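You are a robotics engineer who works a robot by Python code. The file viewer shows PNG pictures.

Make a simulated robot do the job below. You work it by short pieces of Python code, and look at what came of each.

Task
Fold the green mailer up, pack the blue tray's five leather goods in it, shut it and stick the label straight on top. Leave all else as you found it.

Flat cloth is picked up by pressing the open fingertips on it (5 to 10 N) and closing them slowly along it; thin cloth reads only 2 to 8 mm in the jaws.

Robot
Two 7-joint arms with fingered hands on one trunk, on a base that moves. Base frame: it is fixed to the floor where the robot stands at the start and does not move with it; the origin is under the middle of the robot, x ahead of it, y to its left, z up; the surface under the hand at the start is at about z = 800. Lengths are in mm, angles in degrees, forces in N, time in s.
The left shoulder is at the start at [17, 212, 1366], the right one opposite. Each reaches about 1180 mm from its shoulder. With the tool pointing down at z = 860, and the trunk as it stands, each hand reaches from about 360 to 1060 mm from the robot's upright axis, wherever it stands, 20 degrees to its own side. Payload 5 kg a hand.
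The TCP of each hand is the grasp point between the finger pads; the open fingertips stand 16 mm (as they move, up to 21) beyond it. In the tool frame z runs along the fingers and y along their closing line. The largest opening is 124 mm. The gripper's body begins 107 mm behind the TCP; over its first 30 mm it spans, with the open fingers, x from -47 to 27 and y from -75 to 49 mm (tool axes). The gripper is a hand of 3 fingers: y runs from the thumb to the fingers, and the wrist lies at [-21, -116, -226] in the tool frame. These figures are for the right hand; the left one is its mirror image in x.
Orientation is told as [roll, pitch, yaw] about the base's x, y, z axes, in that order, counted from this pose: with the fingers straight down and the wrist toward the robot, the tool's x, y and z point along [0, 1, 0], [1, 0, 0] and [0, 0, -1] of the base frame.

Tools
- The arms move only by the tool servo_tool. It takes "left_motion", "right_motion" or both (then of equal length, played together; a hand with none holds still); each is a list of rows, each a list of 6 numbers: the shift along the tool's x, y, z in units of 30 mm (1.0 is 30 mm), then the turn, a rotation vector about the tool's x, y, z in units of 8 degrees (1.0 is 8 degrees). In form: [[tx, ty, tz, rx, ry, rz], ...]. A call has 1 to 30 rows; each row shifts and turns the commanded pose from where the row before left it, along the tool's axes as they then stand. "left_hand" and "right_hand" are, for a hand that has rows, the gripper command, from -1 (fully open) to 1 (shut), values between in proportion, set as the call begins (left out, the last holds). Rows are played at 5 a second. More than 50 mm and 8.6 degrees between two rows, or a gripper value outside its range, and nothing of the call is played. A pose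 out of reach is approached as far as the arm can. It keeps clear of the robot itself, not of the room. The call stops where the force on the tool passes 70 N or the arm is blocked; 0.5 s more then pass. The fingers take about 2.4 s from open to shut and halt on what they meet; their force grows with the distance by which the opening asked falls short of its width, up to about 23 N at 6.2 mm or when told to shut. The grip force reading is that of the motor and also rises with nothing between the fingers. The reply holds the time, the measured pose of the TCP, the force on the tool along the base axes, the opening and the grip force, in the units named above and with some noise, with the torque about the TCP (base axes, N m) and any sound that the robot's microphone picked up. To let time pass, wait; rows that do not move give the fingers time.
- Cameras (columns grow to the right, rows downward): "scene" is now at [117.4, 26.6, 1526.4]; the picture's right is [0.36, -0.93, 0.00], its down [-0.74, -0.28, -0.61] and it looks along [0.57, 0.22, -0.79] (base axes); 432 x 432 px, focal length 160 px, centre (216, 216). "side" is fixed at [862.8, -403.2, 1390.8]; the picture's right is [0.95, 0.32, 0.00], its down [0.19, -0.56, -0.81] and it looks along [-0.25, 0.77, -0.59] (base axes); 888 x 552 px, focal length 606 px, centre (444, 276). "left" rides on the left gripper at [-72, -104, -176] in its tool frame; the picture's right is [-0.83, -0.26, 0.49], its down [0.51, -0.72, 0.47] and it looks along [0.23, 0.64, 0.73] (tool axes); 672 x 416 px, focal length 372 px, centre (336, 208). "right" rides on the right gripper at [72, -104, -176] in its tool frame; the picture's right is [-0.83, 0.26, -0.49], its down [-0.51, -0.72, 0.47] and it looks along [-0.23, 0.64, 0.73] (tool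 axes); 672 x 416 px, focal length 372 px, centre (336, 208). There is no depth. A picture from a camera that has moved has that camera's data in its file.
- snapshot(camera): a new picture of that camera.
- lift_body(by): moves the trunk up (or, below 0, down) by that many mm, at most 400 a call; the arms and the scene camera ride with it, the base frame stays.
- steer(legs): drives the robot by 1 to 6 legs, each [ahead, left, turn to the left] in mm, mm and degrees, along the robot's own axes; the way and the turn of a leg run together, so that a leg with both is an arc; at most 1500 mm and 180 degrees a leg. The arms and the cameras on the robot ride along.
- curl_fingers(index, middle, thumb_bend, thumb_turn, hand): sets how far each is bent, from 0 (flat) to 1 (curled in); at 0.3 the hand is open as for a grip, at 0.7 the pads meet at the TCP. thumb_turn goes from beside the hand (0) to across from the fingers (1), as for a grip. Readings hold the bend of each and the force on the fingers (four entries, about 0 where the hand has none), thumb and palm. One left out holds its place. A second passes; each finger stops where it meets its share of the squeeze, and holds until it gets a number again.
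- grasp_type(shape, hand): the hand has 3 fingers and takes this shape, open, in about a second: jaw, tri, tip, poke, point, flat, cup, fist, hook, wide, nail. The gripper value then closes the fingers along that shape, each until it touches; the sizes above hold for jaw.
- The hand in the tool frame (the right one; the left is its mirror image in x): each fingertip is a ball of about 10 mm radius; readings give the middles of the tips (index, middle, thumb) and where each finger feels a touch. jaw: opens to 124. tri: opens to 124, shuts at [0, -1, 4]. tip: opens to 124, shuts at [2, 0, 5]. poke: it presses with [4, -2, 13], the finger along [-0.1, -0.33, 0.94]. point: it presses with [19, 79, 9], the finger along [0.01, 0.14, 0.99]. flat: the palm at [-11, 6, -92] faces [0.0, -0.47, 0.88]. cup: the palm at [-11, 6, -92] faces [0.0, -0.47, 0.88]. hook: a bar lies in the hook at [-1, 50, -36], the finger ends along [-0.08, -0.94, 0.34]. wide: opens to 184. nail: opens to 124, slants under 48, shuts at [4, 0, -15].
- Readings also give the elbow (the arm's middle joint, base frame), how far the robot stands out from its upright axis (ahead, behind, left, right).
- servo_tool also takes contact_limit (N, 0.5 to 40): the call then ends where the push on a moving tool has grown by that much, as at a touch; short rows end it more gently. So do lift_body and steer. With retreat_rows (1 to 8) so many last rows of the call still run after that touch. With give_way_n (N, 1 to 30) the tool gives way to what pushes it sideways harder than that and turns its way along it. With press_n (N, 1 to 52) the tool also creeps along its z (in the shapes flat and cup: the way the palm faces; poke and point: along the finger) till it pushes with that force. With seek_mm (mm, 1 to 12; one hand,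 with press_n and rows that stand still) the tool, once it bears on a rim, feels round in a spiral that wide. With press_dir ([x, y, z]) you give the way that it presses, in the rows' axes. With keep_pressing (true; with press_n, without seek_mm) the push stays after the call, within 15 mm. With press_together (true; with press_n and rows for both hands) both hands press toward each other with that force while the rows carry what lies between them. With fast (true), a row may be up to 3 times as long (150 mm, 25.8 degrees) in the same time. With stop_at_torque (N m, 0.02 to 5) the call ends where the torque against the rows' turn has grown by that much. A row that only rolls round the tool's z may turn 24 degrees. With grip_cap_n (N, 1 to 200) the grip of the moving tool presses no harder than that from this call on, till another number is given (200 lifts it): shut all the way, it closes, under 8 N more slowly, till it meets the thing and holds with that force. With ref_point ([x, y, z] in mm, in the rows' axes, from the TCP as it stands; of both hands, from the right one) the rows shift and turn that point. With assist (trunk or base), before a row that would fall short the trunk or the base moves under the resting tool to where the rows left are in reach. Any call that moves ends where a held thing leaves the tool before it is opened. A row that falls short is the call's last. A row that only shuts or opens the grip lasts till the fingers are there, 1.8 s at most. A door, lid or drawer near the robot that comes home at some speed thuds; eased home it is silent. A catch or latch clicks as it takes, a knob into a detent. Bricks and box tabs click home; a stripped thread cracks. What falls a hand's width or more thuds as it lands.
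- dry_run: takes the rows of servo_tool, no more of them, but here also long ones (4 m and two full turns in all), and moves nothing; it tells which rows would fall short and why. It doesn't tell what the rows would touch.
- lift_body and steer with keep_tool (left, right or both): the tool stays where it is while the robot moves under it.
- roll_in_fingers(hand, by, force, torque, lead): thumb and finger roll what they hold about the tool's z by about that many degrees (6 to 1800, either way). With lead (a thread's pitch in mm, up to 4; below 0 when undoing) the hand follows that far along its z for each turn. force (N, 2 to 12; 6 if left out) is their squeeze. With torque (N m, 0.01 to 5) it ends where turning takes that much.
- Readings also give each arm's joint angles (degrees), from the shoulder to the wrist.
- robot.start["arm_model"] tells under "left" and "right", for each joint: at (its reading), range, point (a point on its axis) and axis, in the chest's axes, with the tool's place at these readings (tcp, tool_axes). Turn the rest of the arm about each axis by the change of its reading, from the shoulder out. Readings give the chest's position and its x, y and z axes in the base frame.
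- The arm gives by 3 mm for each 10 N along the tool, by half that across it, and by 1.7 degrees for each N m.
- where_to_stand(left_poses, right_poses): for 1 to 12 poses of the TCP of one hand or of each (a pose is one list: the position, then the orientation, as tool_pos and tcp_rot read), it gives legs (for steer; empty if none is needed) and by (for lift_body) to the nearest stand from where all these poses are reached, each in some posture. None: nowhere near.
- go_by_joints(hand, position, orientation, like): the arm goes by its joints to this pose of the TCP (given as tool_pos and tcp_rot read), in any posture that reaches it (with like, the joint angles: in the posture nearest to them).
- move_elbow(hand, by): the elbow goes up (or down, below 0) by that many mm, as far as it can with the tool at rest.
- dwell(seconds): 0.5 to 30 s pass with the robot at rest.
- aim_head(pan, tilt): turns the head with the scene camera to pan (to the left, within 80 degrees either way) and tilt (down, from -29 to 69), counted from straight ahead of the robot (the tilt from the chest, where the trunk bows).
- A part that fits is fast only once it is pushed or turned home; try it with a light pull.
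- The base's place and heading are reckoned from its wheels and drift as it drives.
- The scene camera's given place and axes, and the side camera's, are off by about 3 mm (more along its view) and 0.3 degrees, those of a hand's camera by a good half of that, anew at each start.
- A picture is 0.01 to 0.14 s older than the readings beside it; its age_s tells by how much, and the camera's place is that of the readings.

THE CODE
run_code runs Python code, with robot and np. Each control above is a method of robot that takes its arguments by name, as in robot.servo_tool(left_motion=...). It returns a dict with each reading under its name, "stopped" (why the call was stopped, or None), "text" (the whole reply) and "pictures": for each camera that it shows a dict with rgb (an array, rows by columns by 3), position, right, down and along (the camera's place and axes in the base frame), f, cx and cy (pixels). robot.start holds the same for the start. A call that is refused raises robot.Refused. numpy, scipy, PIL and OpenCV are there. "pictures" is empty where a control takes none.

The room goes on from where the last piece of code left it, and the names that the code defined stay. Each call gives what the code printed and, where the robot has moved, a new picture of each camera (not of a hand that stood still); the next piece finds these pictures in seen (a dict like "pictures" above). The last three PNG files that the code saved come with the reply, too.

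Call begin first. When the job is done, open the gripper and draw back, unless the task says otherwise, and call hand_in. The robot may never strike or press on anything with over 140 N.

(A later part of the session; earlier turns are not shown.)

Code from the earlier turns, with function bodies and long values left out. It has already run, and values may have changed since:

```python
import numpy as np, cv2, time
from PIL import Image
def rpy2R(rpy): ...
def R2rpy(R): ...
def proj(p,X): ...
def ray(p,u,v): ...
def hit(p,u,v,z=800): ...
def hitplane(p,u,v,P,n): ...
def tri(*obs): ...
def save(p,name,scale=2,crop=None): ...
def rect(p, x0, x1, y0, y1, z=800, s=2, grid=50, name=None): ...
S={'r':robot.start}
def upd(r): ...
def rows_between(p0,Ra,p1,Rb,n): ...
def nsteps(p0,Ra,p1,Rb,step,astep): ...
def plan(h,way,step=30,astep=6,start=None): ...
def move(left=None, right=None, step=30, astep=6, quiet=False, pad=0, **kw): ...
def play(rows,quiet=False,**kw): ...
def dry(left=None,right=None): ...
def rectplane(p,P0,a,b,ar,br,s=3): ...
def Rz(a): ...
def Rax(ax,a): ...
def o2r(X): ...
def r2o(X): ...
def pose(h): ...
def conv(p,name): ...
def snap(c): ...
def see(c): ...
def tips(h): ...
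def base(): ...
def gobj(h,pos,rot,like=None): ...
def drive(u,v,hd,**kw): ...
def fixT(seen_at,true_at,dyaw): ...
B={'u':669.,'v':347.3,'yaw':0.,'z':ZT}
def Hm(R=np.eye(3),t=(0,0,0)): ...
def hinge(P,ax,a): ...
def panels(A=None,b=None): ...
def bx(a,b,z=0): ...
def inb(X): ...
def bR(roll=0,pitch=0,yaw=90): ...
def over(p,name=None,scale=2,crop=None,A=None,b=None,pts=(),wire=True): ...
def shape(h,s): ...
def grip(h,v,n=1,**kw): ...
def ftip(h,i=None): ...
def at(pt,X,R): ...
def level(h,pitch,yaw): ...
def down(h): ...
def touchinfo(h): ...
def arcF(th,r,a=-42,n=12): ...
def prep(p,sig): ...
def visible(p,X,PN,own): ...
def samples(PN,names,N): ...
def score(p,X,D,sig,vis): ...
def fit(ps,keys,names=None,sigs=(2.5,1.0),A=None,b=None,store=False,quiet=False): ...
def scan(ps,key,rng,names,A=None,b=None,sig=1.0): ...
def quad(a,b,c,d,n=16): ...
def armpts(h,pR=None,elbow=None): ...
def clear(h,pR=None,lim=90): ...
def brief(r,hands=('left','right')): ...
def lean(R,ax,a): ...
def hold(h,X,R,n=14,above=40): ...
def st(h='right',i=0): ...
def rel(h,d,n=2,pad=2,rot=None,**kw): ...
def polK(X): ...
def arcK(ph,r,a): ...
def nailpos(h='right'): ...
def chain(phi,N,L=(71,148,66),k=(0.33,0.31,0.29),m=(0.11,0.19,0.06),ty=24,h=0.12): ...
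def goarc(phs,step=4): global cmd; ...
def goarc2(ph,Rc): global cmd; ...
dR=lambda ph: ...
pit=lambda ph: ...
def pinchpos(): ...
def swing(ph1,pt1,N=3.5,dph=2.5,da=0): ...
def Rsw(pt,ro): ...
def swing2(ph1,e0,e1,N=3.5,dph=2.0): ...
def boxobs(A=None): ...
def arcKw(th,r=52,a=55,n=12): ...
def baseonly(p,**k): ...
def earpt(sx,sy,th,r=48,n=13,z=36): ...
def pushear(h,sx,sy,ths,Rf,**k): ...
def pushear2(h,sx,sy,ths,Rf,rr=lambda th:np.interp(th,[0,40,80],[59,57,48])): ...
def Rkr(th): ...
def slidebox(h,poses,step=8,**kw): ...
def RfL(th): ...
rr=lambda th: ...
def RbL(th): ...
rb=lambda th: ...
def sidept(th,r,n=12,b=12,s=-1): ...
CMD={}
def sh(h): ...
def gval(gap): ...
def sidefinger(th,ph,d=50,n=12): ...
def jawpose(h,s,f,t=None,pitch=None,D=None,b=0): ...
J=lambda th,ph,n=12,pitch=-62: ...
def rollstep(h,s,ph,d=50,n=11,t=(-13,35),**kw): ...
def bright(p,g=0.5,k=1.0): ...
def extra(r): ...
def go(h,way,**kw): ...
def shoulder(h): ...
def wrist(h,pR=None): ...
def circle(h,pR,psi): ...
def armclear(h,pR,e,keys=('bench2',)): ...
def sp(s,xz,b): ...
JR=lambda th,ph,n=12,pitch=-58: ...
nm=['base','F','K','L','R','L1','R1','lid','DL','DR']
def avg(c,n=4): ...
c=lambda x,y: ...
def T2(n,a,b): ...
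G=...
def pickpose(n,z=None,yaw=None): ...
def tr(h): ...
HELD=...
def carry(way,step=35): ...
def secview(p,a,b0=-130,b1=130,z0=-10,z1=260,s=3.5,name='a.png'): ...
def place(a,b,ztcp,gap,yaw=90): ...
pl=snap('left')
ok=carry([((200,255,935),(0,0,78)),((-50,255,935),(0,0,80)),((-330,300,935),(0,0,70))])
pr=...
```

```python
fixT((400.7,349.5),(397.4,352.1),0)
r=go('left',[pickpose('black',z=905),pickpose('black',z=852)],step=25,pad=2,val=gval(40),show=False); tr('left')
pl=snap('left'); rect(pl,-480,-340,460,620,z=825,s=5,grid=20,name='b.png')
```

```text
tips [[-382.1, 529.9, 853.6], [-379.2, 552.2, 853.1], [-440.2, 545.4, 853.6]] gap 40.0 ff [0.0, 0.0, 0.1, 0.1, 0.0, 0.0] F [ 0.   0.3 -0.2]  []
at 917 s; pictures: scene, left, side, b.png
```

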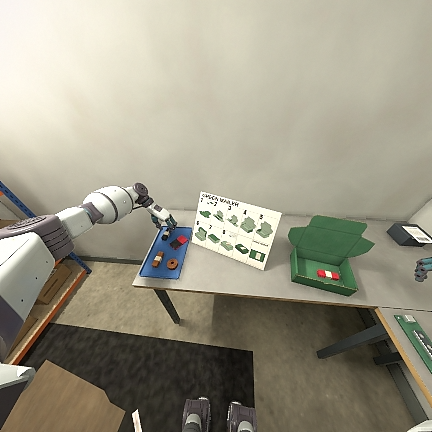

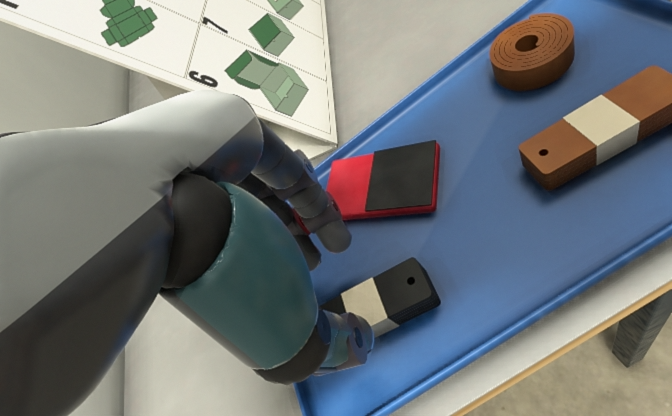

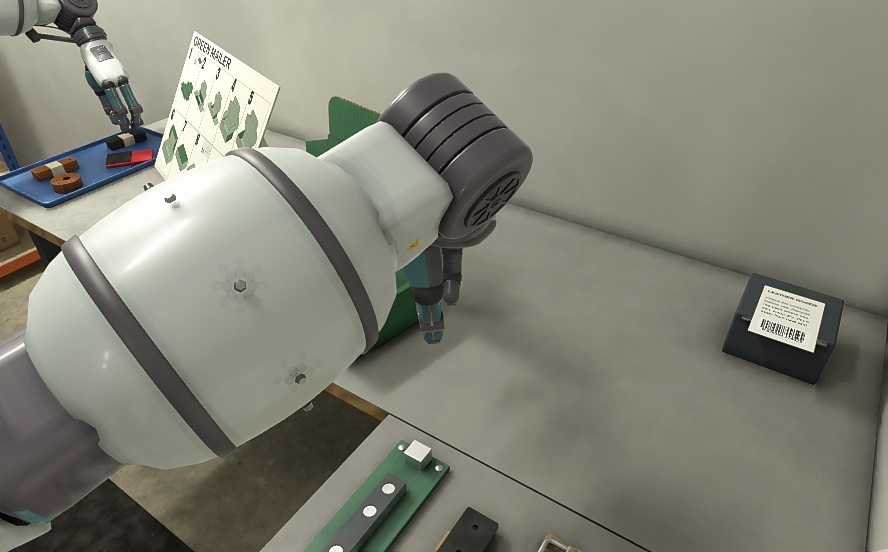

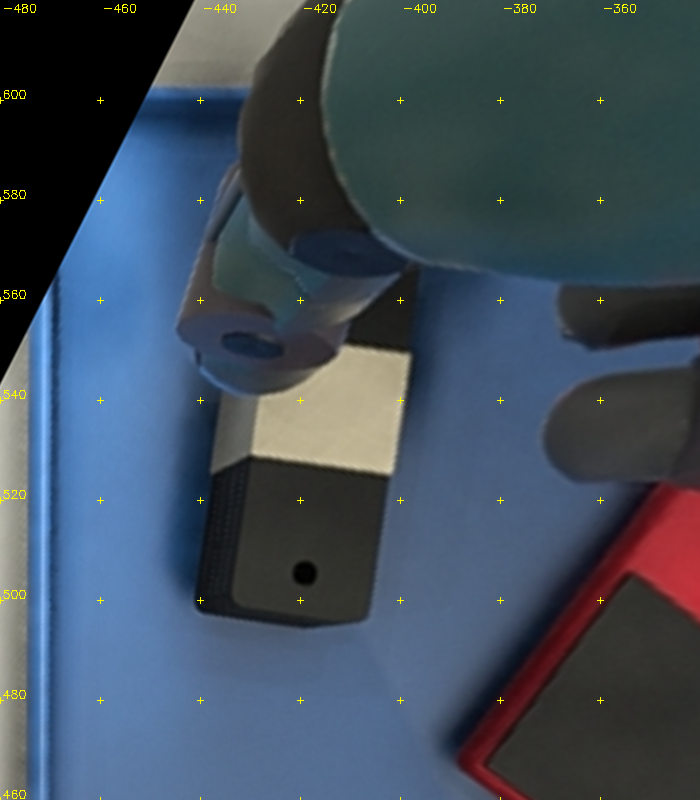

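```python
def pick(n,zmax,cap=16):
    r=go('left',pickpose(n,z=G[n]['z']+18),step=6,pad=2,show=False)
    r=go('left',pickpose(n),step=3,pad=2,show=False,contact_limit=3); tr('left')
    if tips('left')[:,2].mean()>zmax: print('too high'); return False
    r=grip('left',1,6,grip_cap_n=cap,quiet=True); tr('left'); touchinfo('left')
    HELD['dz']=pose('left')[0][2]-803.5
    p,R=pose('left'); r=go('left',[(p+[0,0,25],R),(p+[-3,-15,100],R)],step=12,pad=0,show=False,fresh=True); tr('left')
    return not r['stopped'] and r['left_finger_gap']>10
G['black'].update(c=(-413.2,539.7),z=817.5)
OUT=[((-300,350,935),(0,0,70)),((-50,280,935),(0,0,78)),((200,275,935),(0,0,78))]
ok=pick('black',822.5)
if ok: ok=carry(OUT+[(bx(43,-15,125),bR(0,0,91.5))])
pl=snap('left'); A,b1=fit([pl],['u','v','yaw'],nm,sigs=(3,0.8)); print(HELD); save(pl,'a.png',2.6,crop=(250,100,600,416))
```

```text
tips [[-386.8, 524.6, 817.9], [-383.9, 546.9, 817.4], [-444.9, 540.1, 817.9]] gap 40.0 ff [0.1, 0.0, 0.0, 0.0, 0.1, 0.1] F [ 0.4  0.2 -0.2]  []
 tips [[-395.7, 524.3, 817.4], [-392.4, 549.2, 816.8], [-437.8, 539.0, 817.9]] gap 23.3 ff [7.9, 6.4, 0.0, 0.0, 14.2, 0.1] F [-0.  -0.   0.4]  []
  tips [[-395.7, 524.3, 817.4], [-392.4, 549.2, 816.8], [-437.8, 539.0, 817.9]] touch [([-402.9, 525.4, 817.4], [0.2, -7.2, 0.0]), ([-399.8, 549.3, 817.2], [-0.9, -7.4, -0.4]), ([-428.7, 537.3, 817.5], [-0.5, 9.2, 0.4])]
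 tips [[-396.3, 510.7, 918.1], [-392.9, 535.7, 917.6], [-438.3, 525.3, 918.6]] gap 23.3 ff [8.1, 6.1, 0.0, 0.0, 14.2, 0.0] F [-0.2  0.5  0. ]  []
[-298.  347.  934.] [-693.  -18. 1275.] [] 
[-50. 283. 936.] [-538.  137. 1157.] [] 
[201. 275. 936.] [-282.  215. 1115.] [] 
[436. 329. 929.] [ -51.  182. 1150.] ['knuck-box:45'] 
fit ['left'] {'u': 399.3, 'v': 356.9, 'yaw': -12.2} 220
{'dz': np.float64(18.79999999999984)}
at 936 s; pictures: scene, left, side, a.png
```

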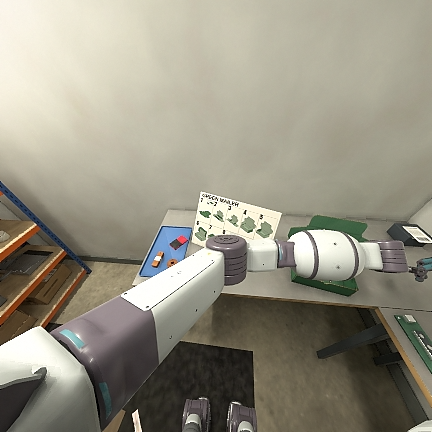

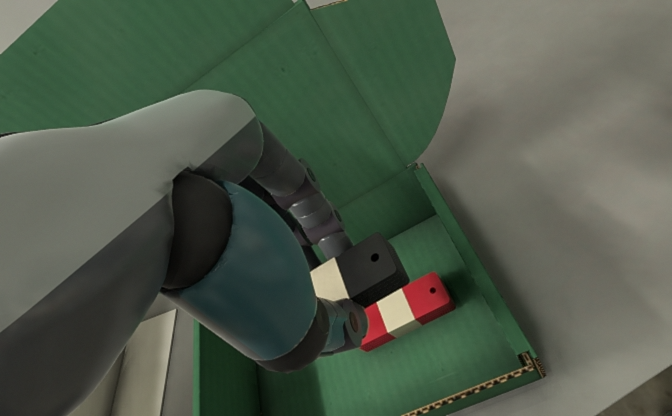

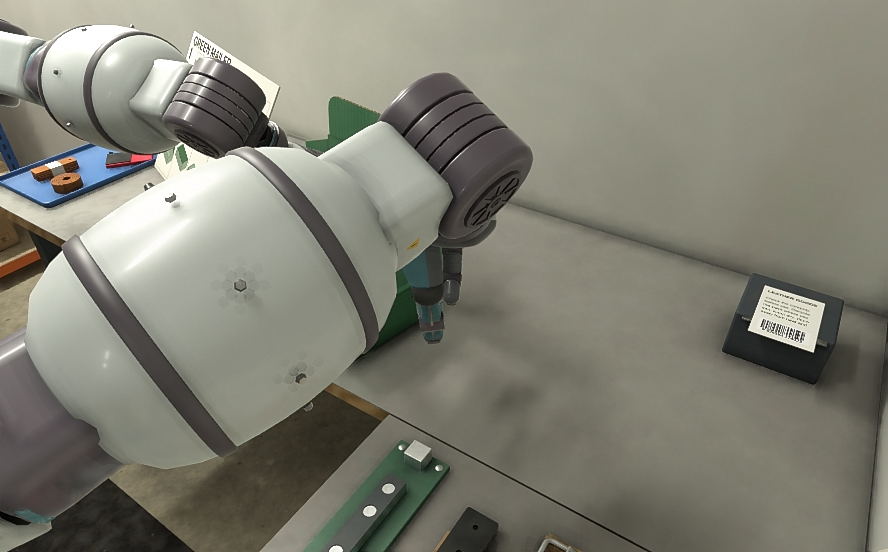

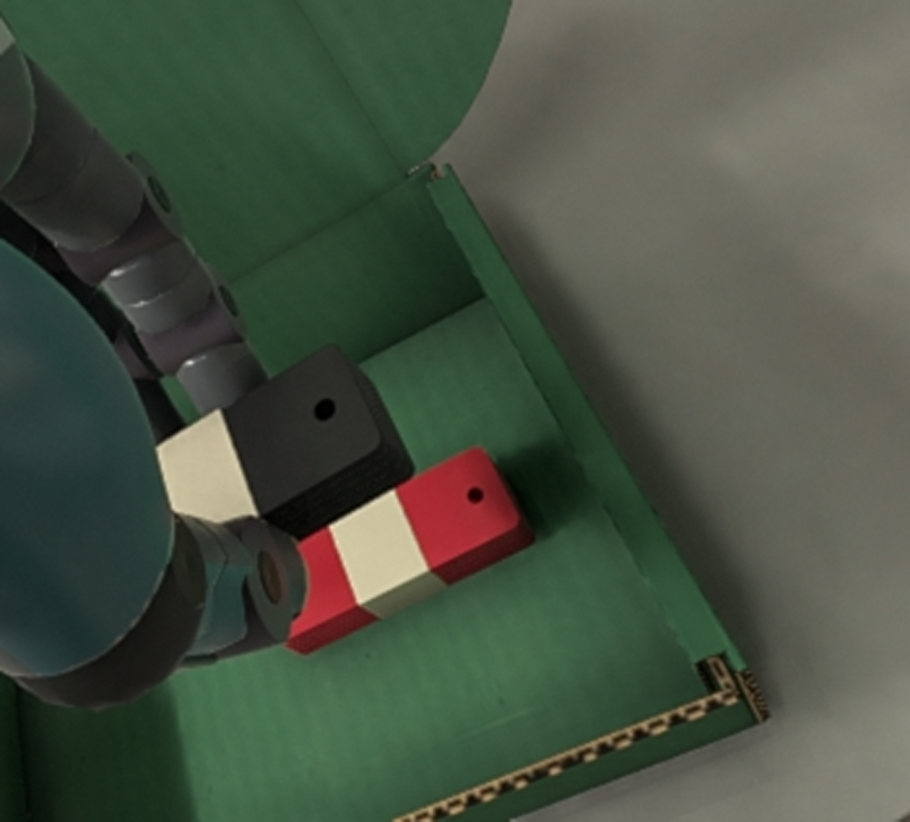

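```python
B.update(b1); boxobs()
cc=lambda x,y:(250+x/2.6,100+y/2.6)
p,R=pose('left')
rh=inb(hit(pl,*cc(475,495),803+21.5)); rb_=inb(hit(pl,*cc(388,540),803+21.5)); bh=inb(hit(pl,*cc(325,409),p[2]+2.7)); q=inb(p)
print(rh.round(1),rb_.round(1),bh.round(1),q.round(1))
t=q+(rh-bh); print(t)
ok=place(t[0],t[1],HELD['dz']+21.5,37,yaw=91.5)
pl=snap('left'); pr=snap('right'); over(pr,'a.png',3,crop=(80,0,420,230))
```

```text
[75.3 -3.5 21.5] [45.2 -4.5 21.5] [ 68.9 -18.3 128.5] [ 41.3 -19.6 125.8]
[47.60462058 -4.73617375 18.8       ]
l tips [[55.1, 13.2, 53.8], [30.4, 13.0, 53.2], [46.0, -30.2, 55.1]] Fbox [0.5, -0.7, -1.6] ff [8.1, 6.0, 0.0, 0.1, 14.3, 0.0] gap 22.7 
  !! left hand out of reach, approached as far as the arm can: row 7 (row 7: joint 2 at its end (1 is at the shoulder); short by 4.0 mm and 0.0 degrees)
l tips [[52.4, 17.1, 34.1], [27.0, 16.2, 32.2], [44.5, -27.6, 33.1]] Fbox [0.8, -0.8, -0.2] ff [8.9, 6.7, 0.1, 0.0, 15.3, 0.0] gap 24.2 
tcp [43.6 -4.7 37.8]
l tips [[52.6, 23.7, 33.1], [26.5, 23.5, 32.5], [44.8, -35.1, 33.5]] Fbox [0.0, 0.0, 0.4] ff [0.0, 0.0, 0.0, 0.0, 0.1, 0.0] gap 35.3 
l tips [[56.8, 15.4, 113.6], [30.7, 15.2, 113.0], [49.0, -43.4, 114.0]] Fbox [0.3, 0.4, 0.1] ff [0.0, 0.0, 0.1, 0.0, 0.1, 0.0] gap 35.3
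at 948 s; pictures: scene, left, side, a.png
```

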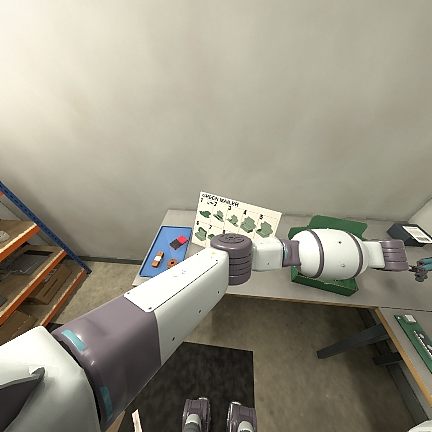

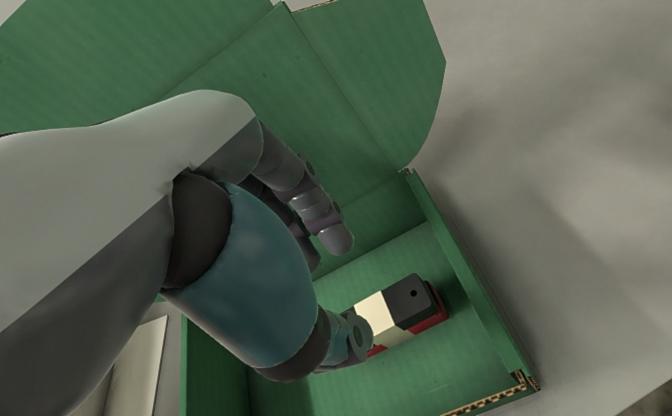

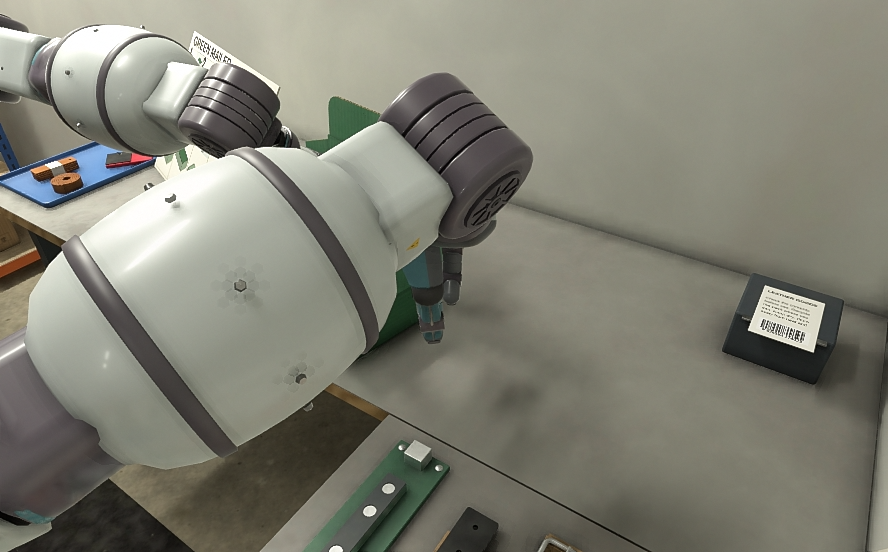

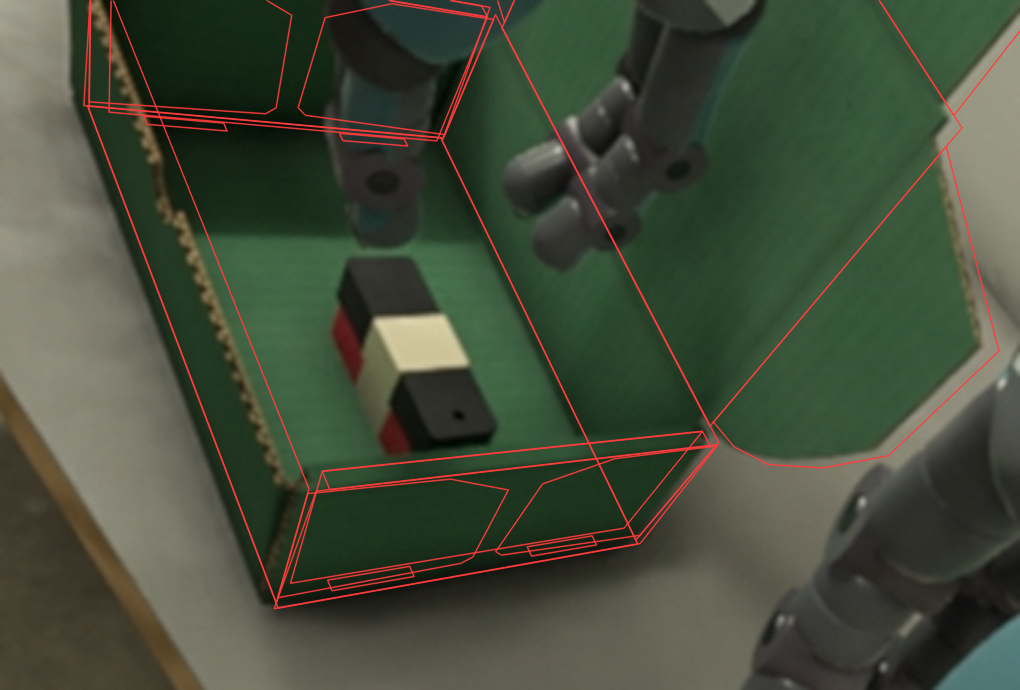

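```python
B.update(u=397.6,v=352.5,yaw=-12.0); boxobs()
BACK=[((200,275,935),(0,0,78)),((-50,280,935),(0,0,90))]
ok=carry(BACK+[((-310,400,925),(0,0,125))])
r=go('left',[pickpose('wallet',z=900),pickpose('wallet',z=845)],step=25,pad=3,val=gval(72),show=False); tr('left')
pl=snap('left'); rect(pl,-400,-240,400,570,z=812,s=5,grid=20,name='b.png'); save(pl,'a.png',2.6,crop=(250,100,600,416))
```

```text
[200. 276. 936.] [-282.  217. 1123.] [] 
[-50. 280. 932.] [-514.  146. 1145.] [] 
[-309.  400.  926.] [-634.   56. 1202.] [] 
 tips [[-352.5, 527.8, 844.6], [-366.4, 506.4, 844.7], [-283.8, 465.4, 846.3]] gap 69.1 ff [0.1, 0.0, 0.1, 0.0, 0.1, 0.0] F [ 0.1  0.3 -0. ]  []
at 958 s; pictures: scene, left, side, b.png, a.png
```

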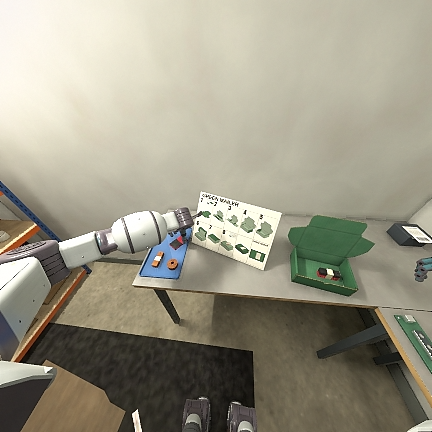

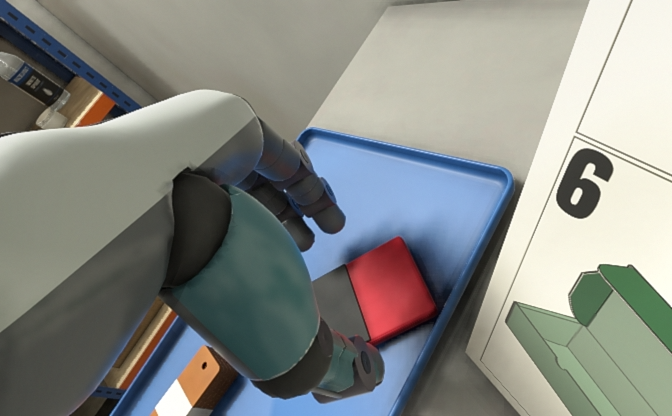

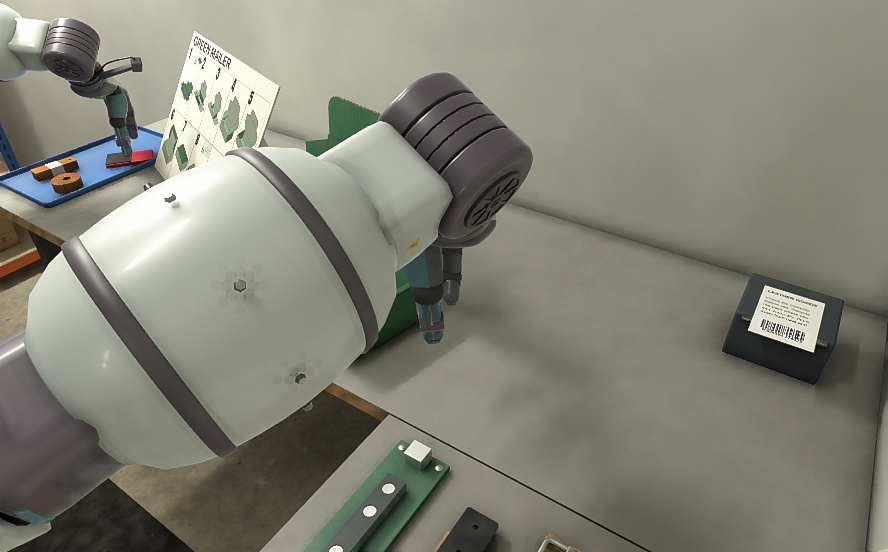

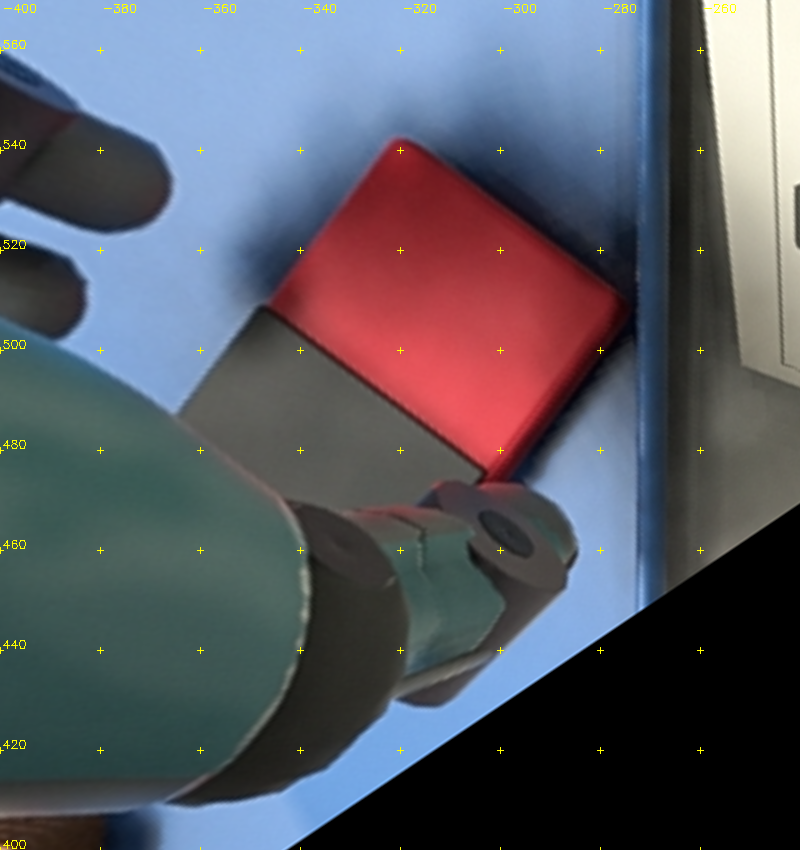

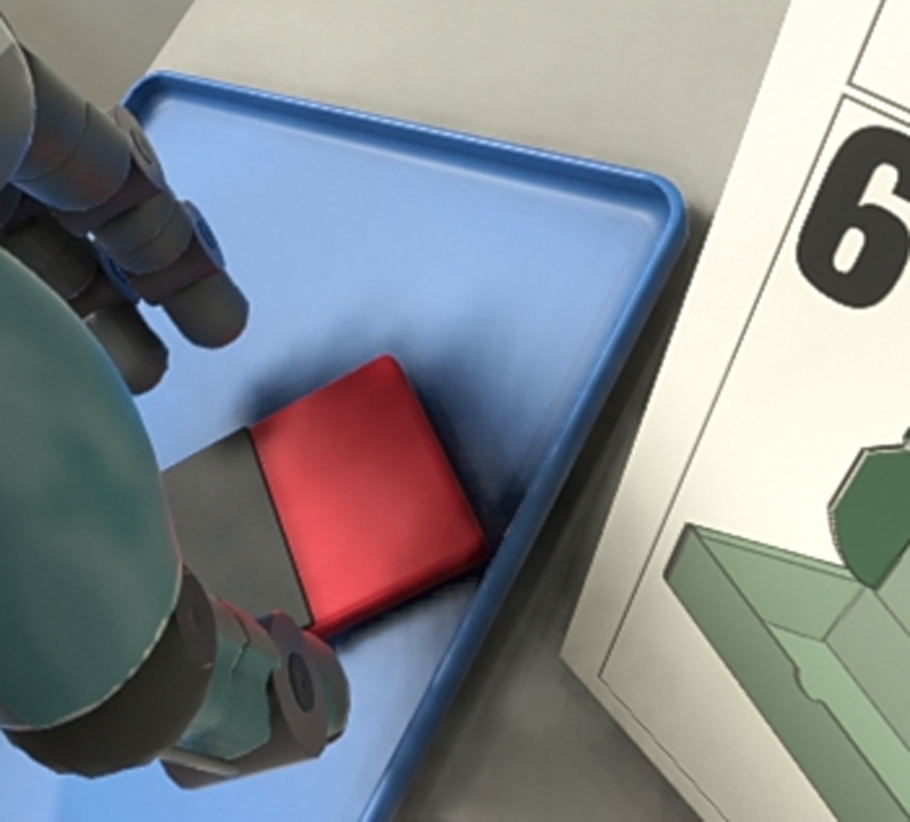

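```python
G['wallet'].update(c=(-328,484.7),z=812)
r=go('left',pickpose('wallet',z=826),step=6,pad=3,show=False,val=gval(67)); tr('left')
r=go('left',pickpose('wallet'),step=2,pad=1,show=False,contact_limit=2); tr('left'); touchinfo('left')
r=play({'left':[[0]*6]*3},press_n=3,quiet=True); tr('left'); touchinfo('left')
r=play({'left':[[0]*6]*8},press_n=3,left_hand=1,grip_cap_n=10,quiet=True); tr('left'); touchinfo('left')
HELD['dz']=pose('left')[0][2]-803.5
r=play({'left':[[0,0,-4/30,0,0,0]]*5+[[0]*6]*3},quiet=True); tr('left'); touchinfo('left')
pl=snap('left'); save(pl,'a.png',2.6,crop=(250,100,600,416))
```

```text
tips [[-357.3, 519.8, 826.1], [-371.0, 499.2, 827.0], [-291.3, 460.7, 827.4]] gap 66.8 ff [0.0, 0.1, 0.0, 0.0, 0.1, 0.1] F [-0.   0.   0.1]  []
 tips [[-356.7, 516.5, 814.7], [-370.4, 496.0, 815.6], [-290.7, 457.4, 816.0]] gap 66.8 ff [0.0, 0.3, 0.0, 0.0, 0.0, 0.1] F [ 0.2 -0.3  0.3] stopped in row 8 (left hand): the force on the tool changed by as much as was asked; the commanded pose now lies on the row's line, as far along as the tool got []
  tips [[-356.7, 516.5, 814.7], [-370.4, 496.0, 815.6], [-290.7, 457.4, 816.0]] touch [None, ([-366.5, 500.9, 804.0], [-6.3, -0.2, 11.6]), None]
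 tips [[-356.8, 516.7, 814.5], [-370.5, 496.2, 815.4], [-290.8, 457.6, 815.8]] gap 66.8 ff [0.6, 1.5, 0.0, 0.0, 2.0, 0.0] F [ 0.1 -0.1  2.2]  []
  tips [[-356.8, 516.7, 814.5], [-370.5, 496.2, 815.4], [-290.8, 457.6, 815.8]] touch [([-355.4, 522.3, 804.0], [-5.3, 2.2, 10.5]), ([-366.2, 501.2, 803.5], [-6.6, -0.4, 11.9]), ([-284.0, 458.2, 802.8], [-4.4, -5.1, 13.0])]
 tips [[-349.5, 511.9, 814.6], [-363.4, 492.1, 815.0], [-296.4, 462.5, 815.4]] gap 51.1 ff [6.6, 3.2, 0.0, 0.0, 9.6, 0.0] F [-0.5  0.1  3.1]  []
  tips [[-349.5, 511.9, 814.6], [-363.4, 492.1, 815.0], [-296.4, 462.5, 815.4]] touch [([-344.9, 508.7, 811.4], [-0.1, -5.6, 3.2]), ([-358.1, 486.2, 813.3], [1.6, -7.7, 1.7]), ([-301.6, 465.7, 812.2], [0.5, 6.1, 3.2])]
 tips [[-346.6, 512.1, 835.1], [-360.7, 492.4, 835.0], [-293.7, 462.7, 835.5]] gap 50.6 ff [5.2, 2.8, 0.0, 0.0, 8.2, 0.1] F [-0.1 -0.1 -0.3]  []
  tips [[-346.6, 512.1, 835.1], [-360.7, 492.4, 835.0], [-293.7, 462.7, 835.5]] touch [([-340.9, 507.8, 831.7], [0.1, -7.2, 3.4]), ([-354.7, 488.0, 832.8], [0.0, -7.4, 2.2]), ([-300.0, 467.2, 832.7], [0.1, 7.7, 2.8])]
at 966 s; pictures: scene, left, side, a.png
```

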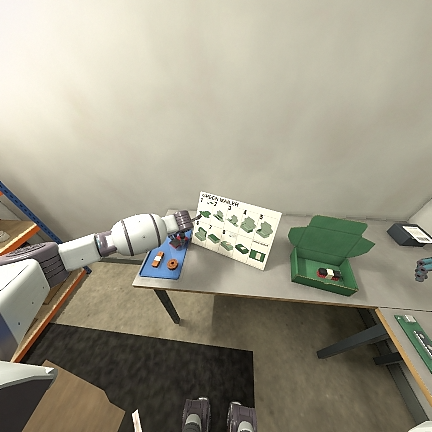

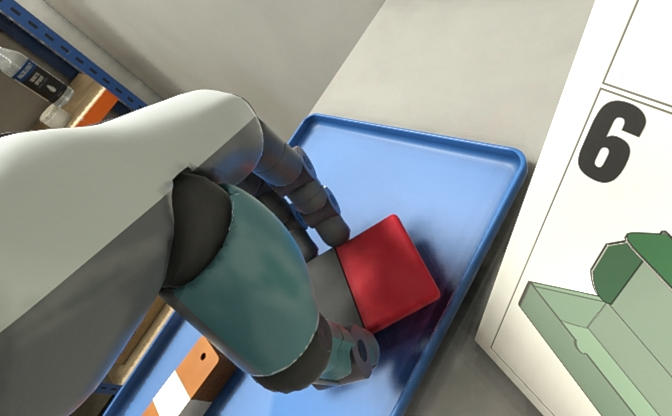

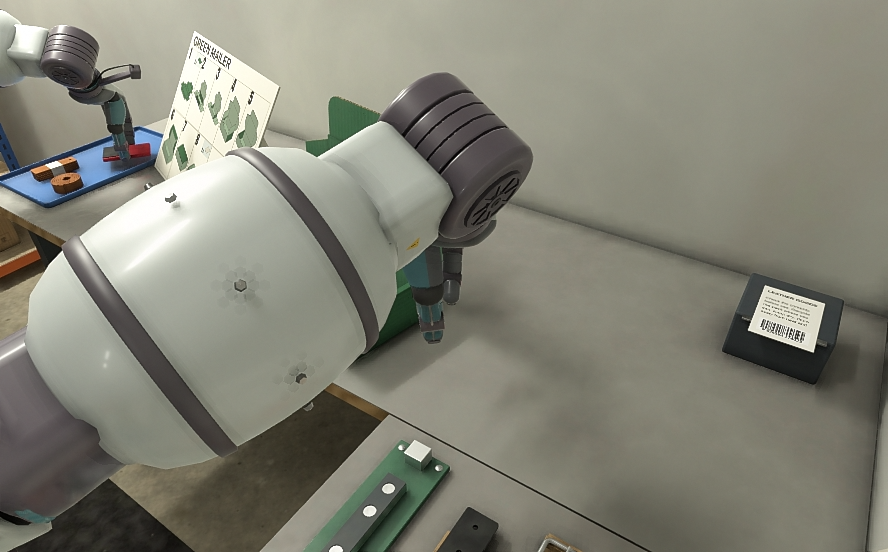

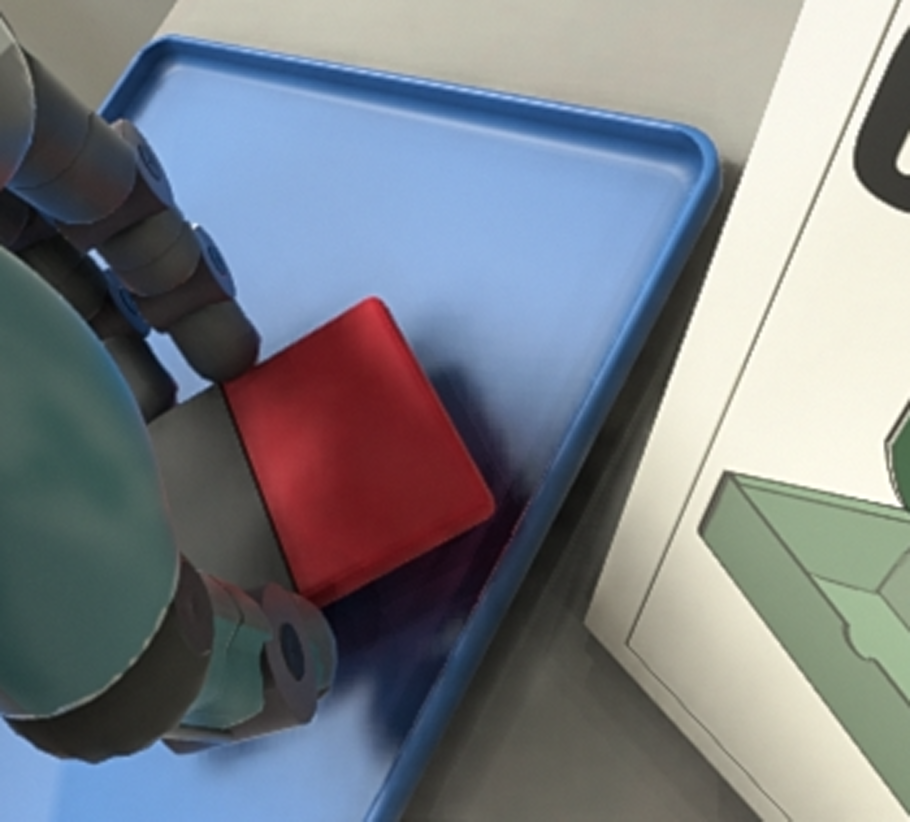

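```python
r=upd(robot.dwell(seconds=6)); tr('left'); touchinfo('left')
pl2=snap('left'); 
d=np.abs(np.asarray(pl2['rgb'],int)-np.asarray(pl['rgb'],int)).sum(2); print(d[200:340,330:450].mean())
save(np.hstack([np.asarray(pl['rgb'])[190:370,300:470],np.asarray(pl2['rgb'])[190:370,300:470]]),'a.png',4)
```

```text
tips [[-348.4, 511.9, 834.4], [-362.5, 492.2, 834.3], [-295.5, 462.5, 834.8]] gap 50.6 ff [5.2, 2.9, 0.0, 0.0, 8.4, 0.0] F [-0.1 -0.1 -0.4]  []
  tips [[-348.4, 511.9, 834.4], [-362.5, 492.2, 834.3], [-295.5, 462.5, 834.8]] touch [([-343.3, 508.1, 831.5], [0.0, -6.4, 2.9]), ([-356.7, 487.8, 831.7], [0.1, -7.2, 2.6]), ([-302.2, 466.9, 832.0], [0.4, 8.0, 2.8])]
9.3725
at 972 s; pictures: scene, side, a.png
```

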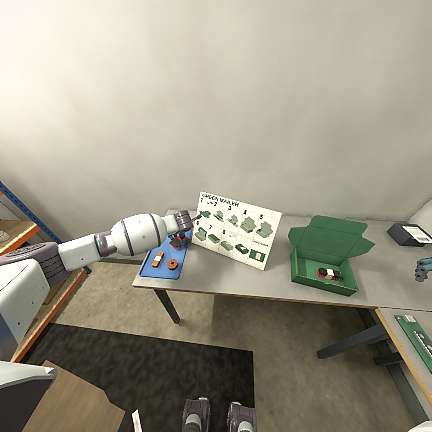

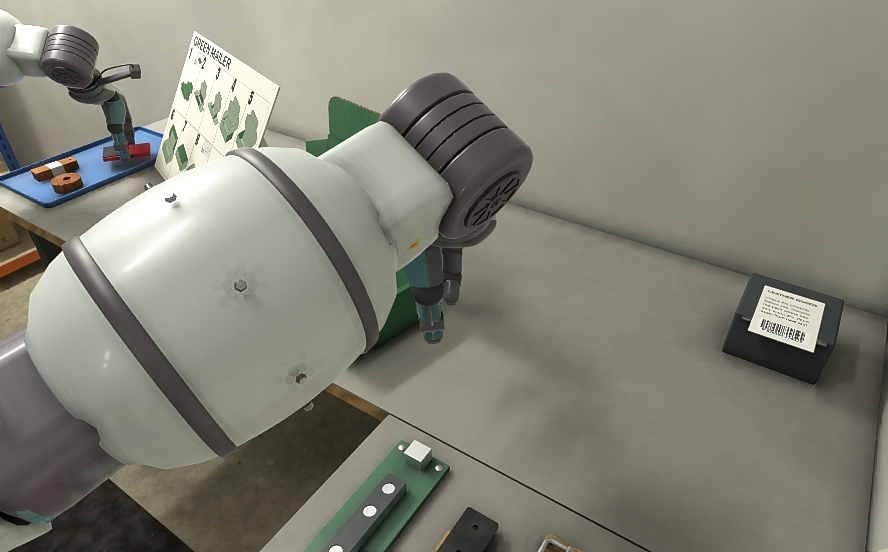

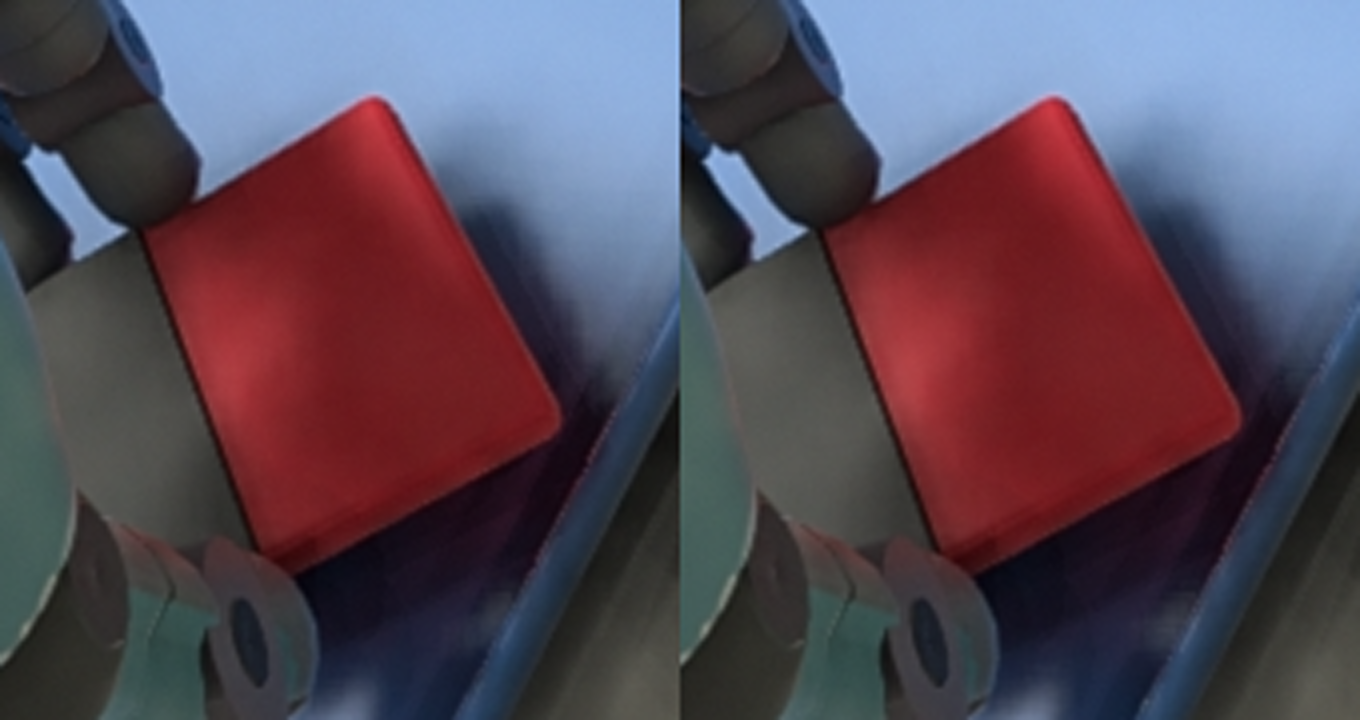

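```python
p,R=pose('left')
ok=carry([(p+[-3,-5,35],R),((-325,410,885),(0,0,120)),((-200,310,890),(0,0,90)),((-50,280,895),(0,0,80)),((180,275,915),(0,0,78)),(bx(-53,-12,115),bR(0,0,90))],step=25)
tr('left'); pl=snap('left'); pr=snap('right')
A,b2=fit([pr],['u','v','yaw'],nm,sigs=(2,0.8)); A,b1=fit([pl],['u','v','yaw'],nm,sigs=(1.5,0.8)); over(pl,'a.png',1.5)
```

```text
[-328.  480.  873.] [-577.  106. 1166.] [] 
[-325.  410.  884.] [-637.   48. 1196.] [] 
[-200.  309.  892.] [-634.   45. 1189.] [] 
[-48. 282. 895.] [-530.  127. 1137.] [] 
[179. 272. 916.] [-307.  202. 1098.] [] 
[341. 351. 916.] [-145.  207. 1125.] ['knuck-box:44'] 
 tips [[356.5, 382.6, 911.6], [333.8, 387.2, 911.5], [333.6, 313.6, 913.6]] gap 50.2 ff [5.1, 2.6, 0.1, 0.0, 8.1, 0.0] F [-0.5 -0.5 -0.2]  ['knuck-box:44']
fit ['right'] {'u': 396.1, 'v': 353.4, 'yaw': -12.0} 450
fit ['left'] {'u': 395.7, 'v': 352.0, 'yaw': -12.0} 257
at 984 s; pictures: scene, left, side, a.png
```

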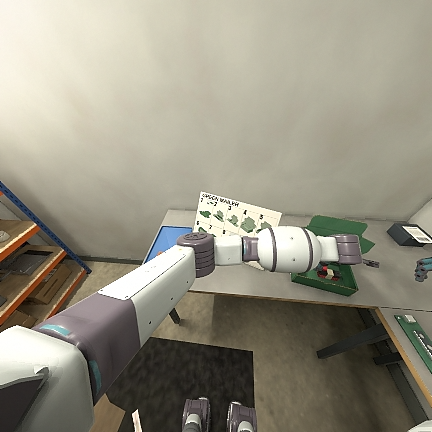

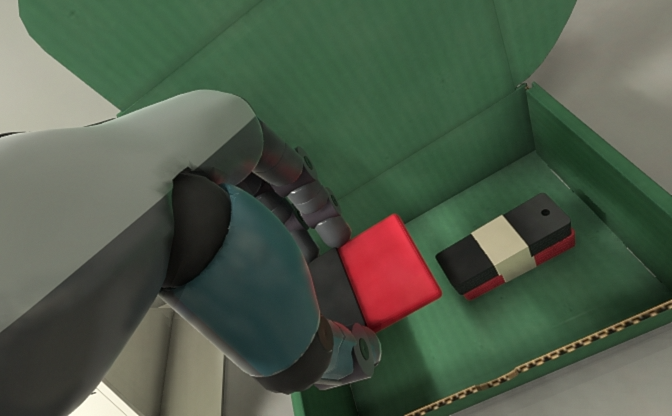

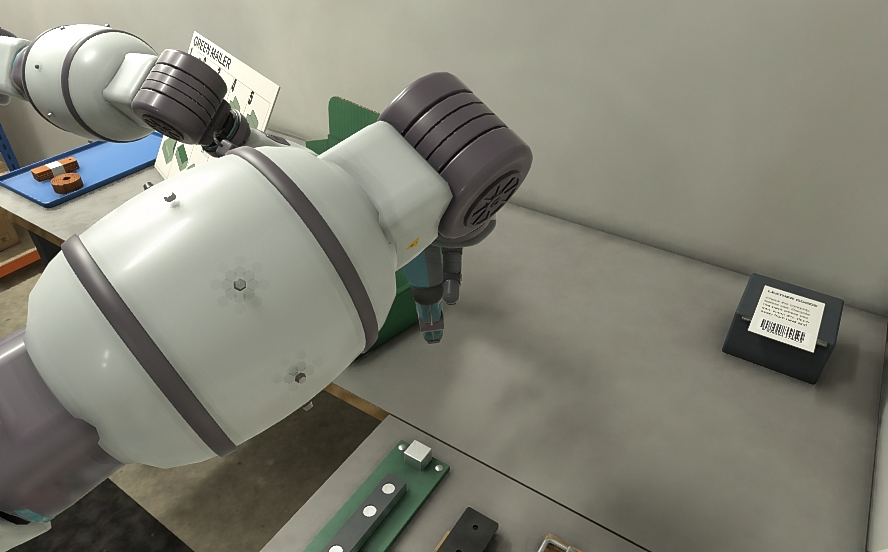

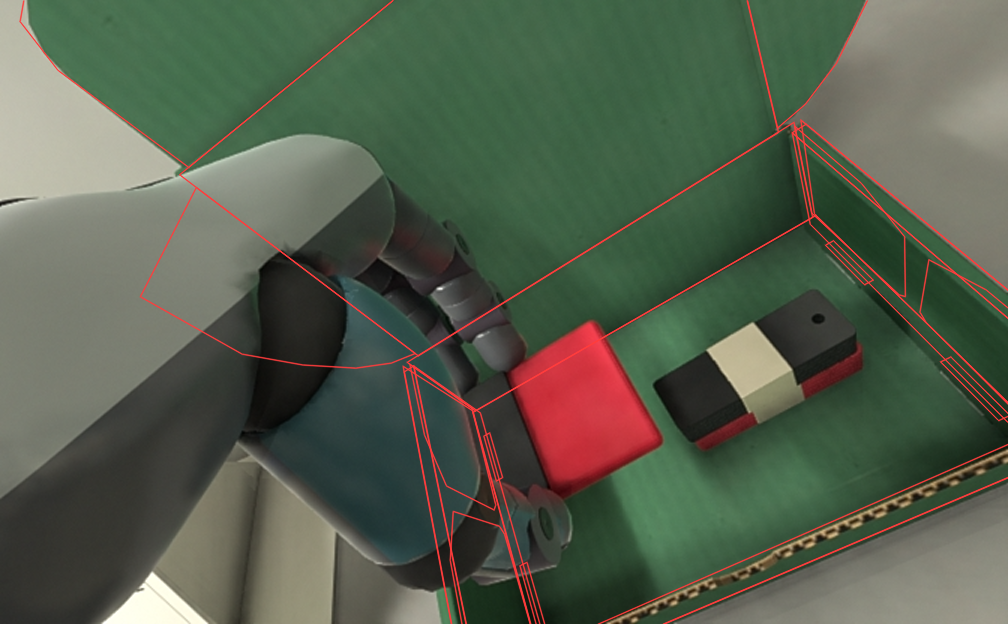

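```python
B.update(u=396,v=352.5,yaw=-12.0); boxobs(); p,R=pose('left'); q=inb(p)
print('black ends',[inb(hit(pl,x/1.5,y/1.5,803+40)).round(1) for x,y in((654,385),(688,423),(818,290),(853,322))])
wr=[inb(hit(pl,x/1.5,y/1.5,p[2]-7.5)) for x,y in((597,322),(661,436))]; print('wallet right end rel',[(w-q).round(1) for w in wr])
bl=min(inb(hit(pl,x/1.5,y/1.5,803+40))[0] for x,y in((654,385),(688,423)))
a_t=bl-6-max((w-q)[0] for w in wr); print(a_t,HELD)
ok=place(a_t,-2,HELD['dz'],60,yaw=90)
pl=snap('left'); pr=snap('right'); over(pr,'a.png',3,crop=(80,0,420,230))
```

```text
black ends [array([-1., 11., 40.]), array([  4.2, -13.4,  40. ]), array([83.2, 13.9, 40. ]), array([85., -7., 40.])]
wallet right end rel [array([49.9, 26. , -7.5]), array([ 51.8, -27.6,  -7.5])]
-58.812284989317476 {'dz': np.float64(16.199999999999932)}
l tips [[-48.3, 19.1, 46.0], [-71.4, 19.8, 47.5], [-56.2, -31.3, 48.2]] Fbox [0.4, 0.0, 0.4] ff [0.1, 0.0, 0.0, 0.1, 0.0, 0.0] gap 32.0 stopped in row 7 (left hand): the held thing left the tool; the commanded pose is now the measured one
at 988 s; pictures: scene, left, side, a.png
```

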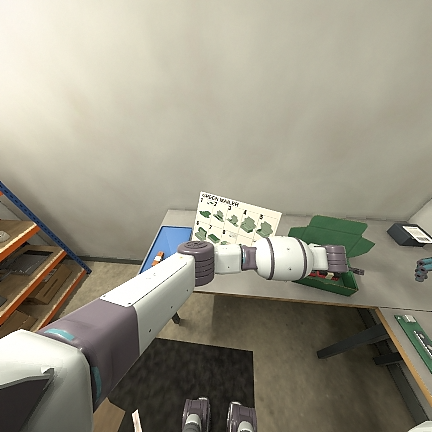

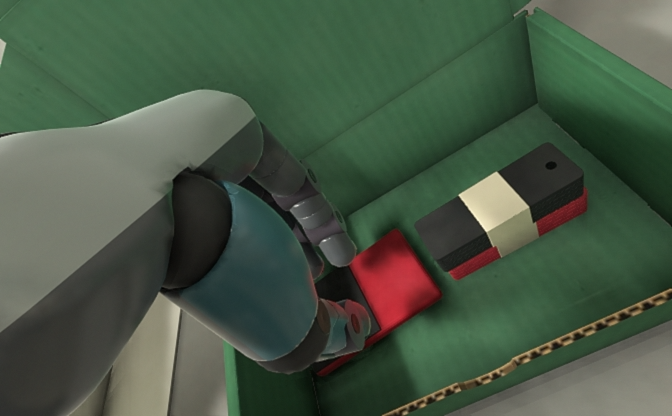

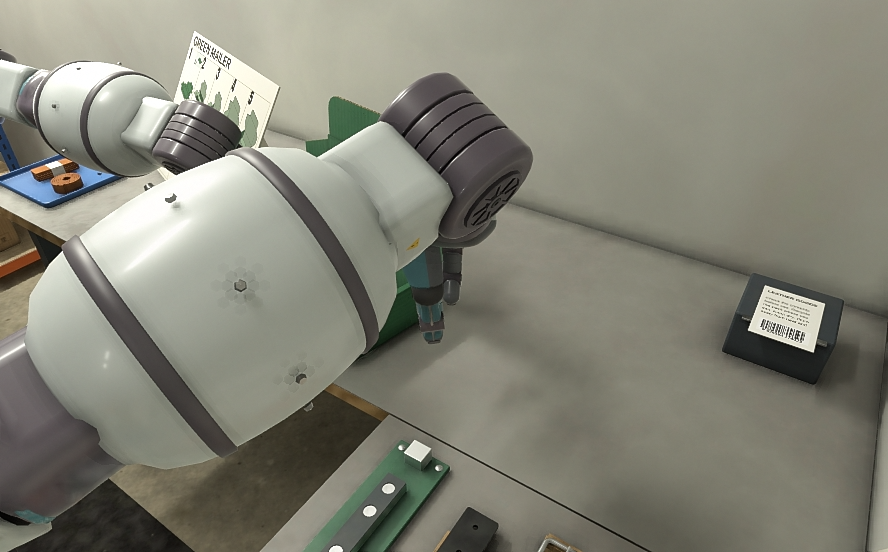

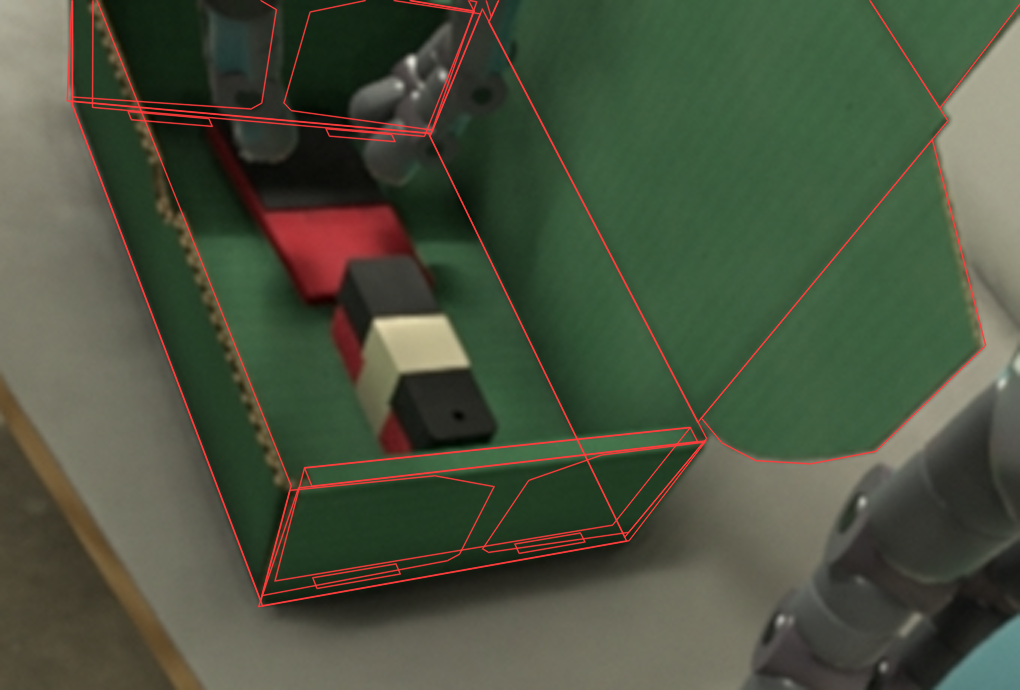

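```python
extra(S['r']); CMD.clear()
r=go('left',[(bx(-58,-8,100),bR(0,0,90)),(bx(-115,-25,120),bR(0,0,90))],step=15,pad=2,fresh=True,val=gval(60))
pl=avg('left',2); A,b1=fit([pl],['u','v','yaw'],nm,sigs=(1.5,0.8))
def topview(p,z,name,a0=-130,a1=130,b0=-95,b1=95,s=4,grid=20):
    xs=np.arange(a0,a1,1/s); ys=np.arange(b1,b0,-1/s); X,Y=np.meshgrid(xs,ys)
    P=np.stack([X,Y,np.full_like(X,z)],-1)@Rz(B['yaw']).T+[B['u'],B['v'],B['z']]
    uv=proj(p,P).astype(np.float32)-0.5; im=cv2.remap(np.asarray(p['rgb']),uv[...,0],uv[...,1],cv2.INTER_CUBIC)
    if grid:
      for x in range(int(np.ceil(a0/grid))*grid,a1,grid):
        cv2.putText(im,str(x),(int((x-a0)*s),12),0,0.4,(255,255,0),1)
        for y in range(int(np.ceil(b0/grid))*grid,b1,grid): cv2.drawMarker(im,(int((x-a0)*s),int((b1-y)*s)),(255,255,0),cv2.MARKER_CROSS,5,1)
      for y in range(int(np.ceil(b0/grid))*grid,b1,grid): cv2.putText(im,str(y),(2,int((b1-y)*s)),0,0.4,(255,255,0),1)
    if name: Image.fromarray(im).save(name)
    return im
topview(bright(pl,0.7,1.5),9,'a.png');
```

```text
extra: ['stopped in row 7 (left hand): the held thing left the tool; the commanded pose is now the measured one']
l tips [[-107.1, 15.6, 115.0], [-130.8, 15.8, 115.3], [-116.0, -65.1, 115.9]] Fbox [-0.2, -0.1, 0.4] ff [0.0, 0.1, 0.1, 0.0, 0.0, 0.1] gap 57.6 
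fit ['left'] {'u': 395.4, 'v': 352.2, 'yaw': -12.4} 351
at 991 s; pictures: scene, left, side, a.png
```

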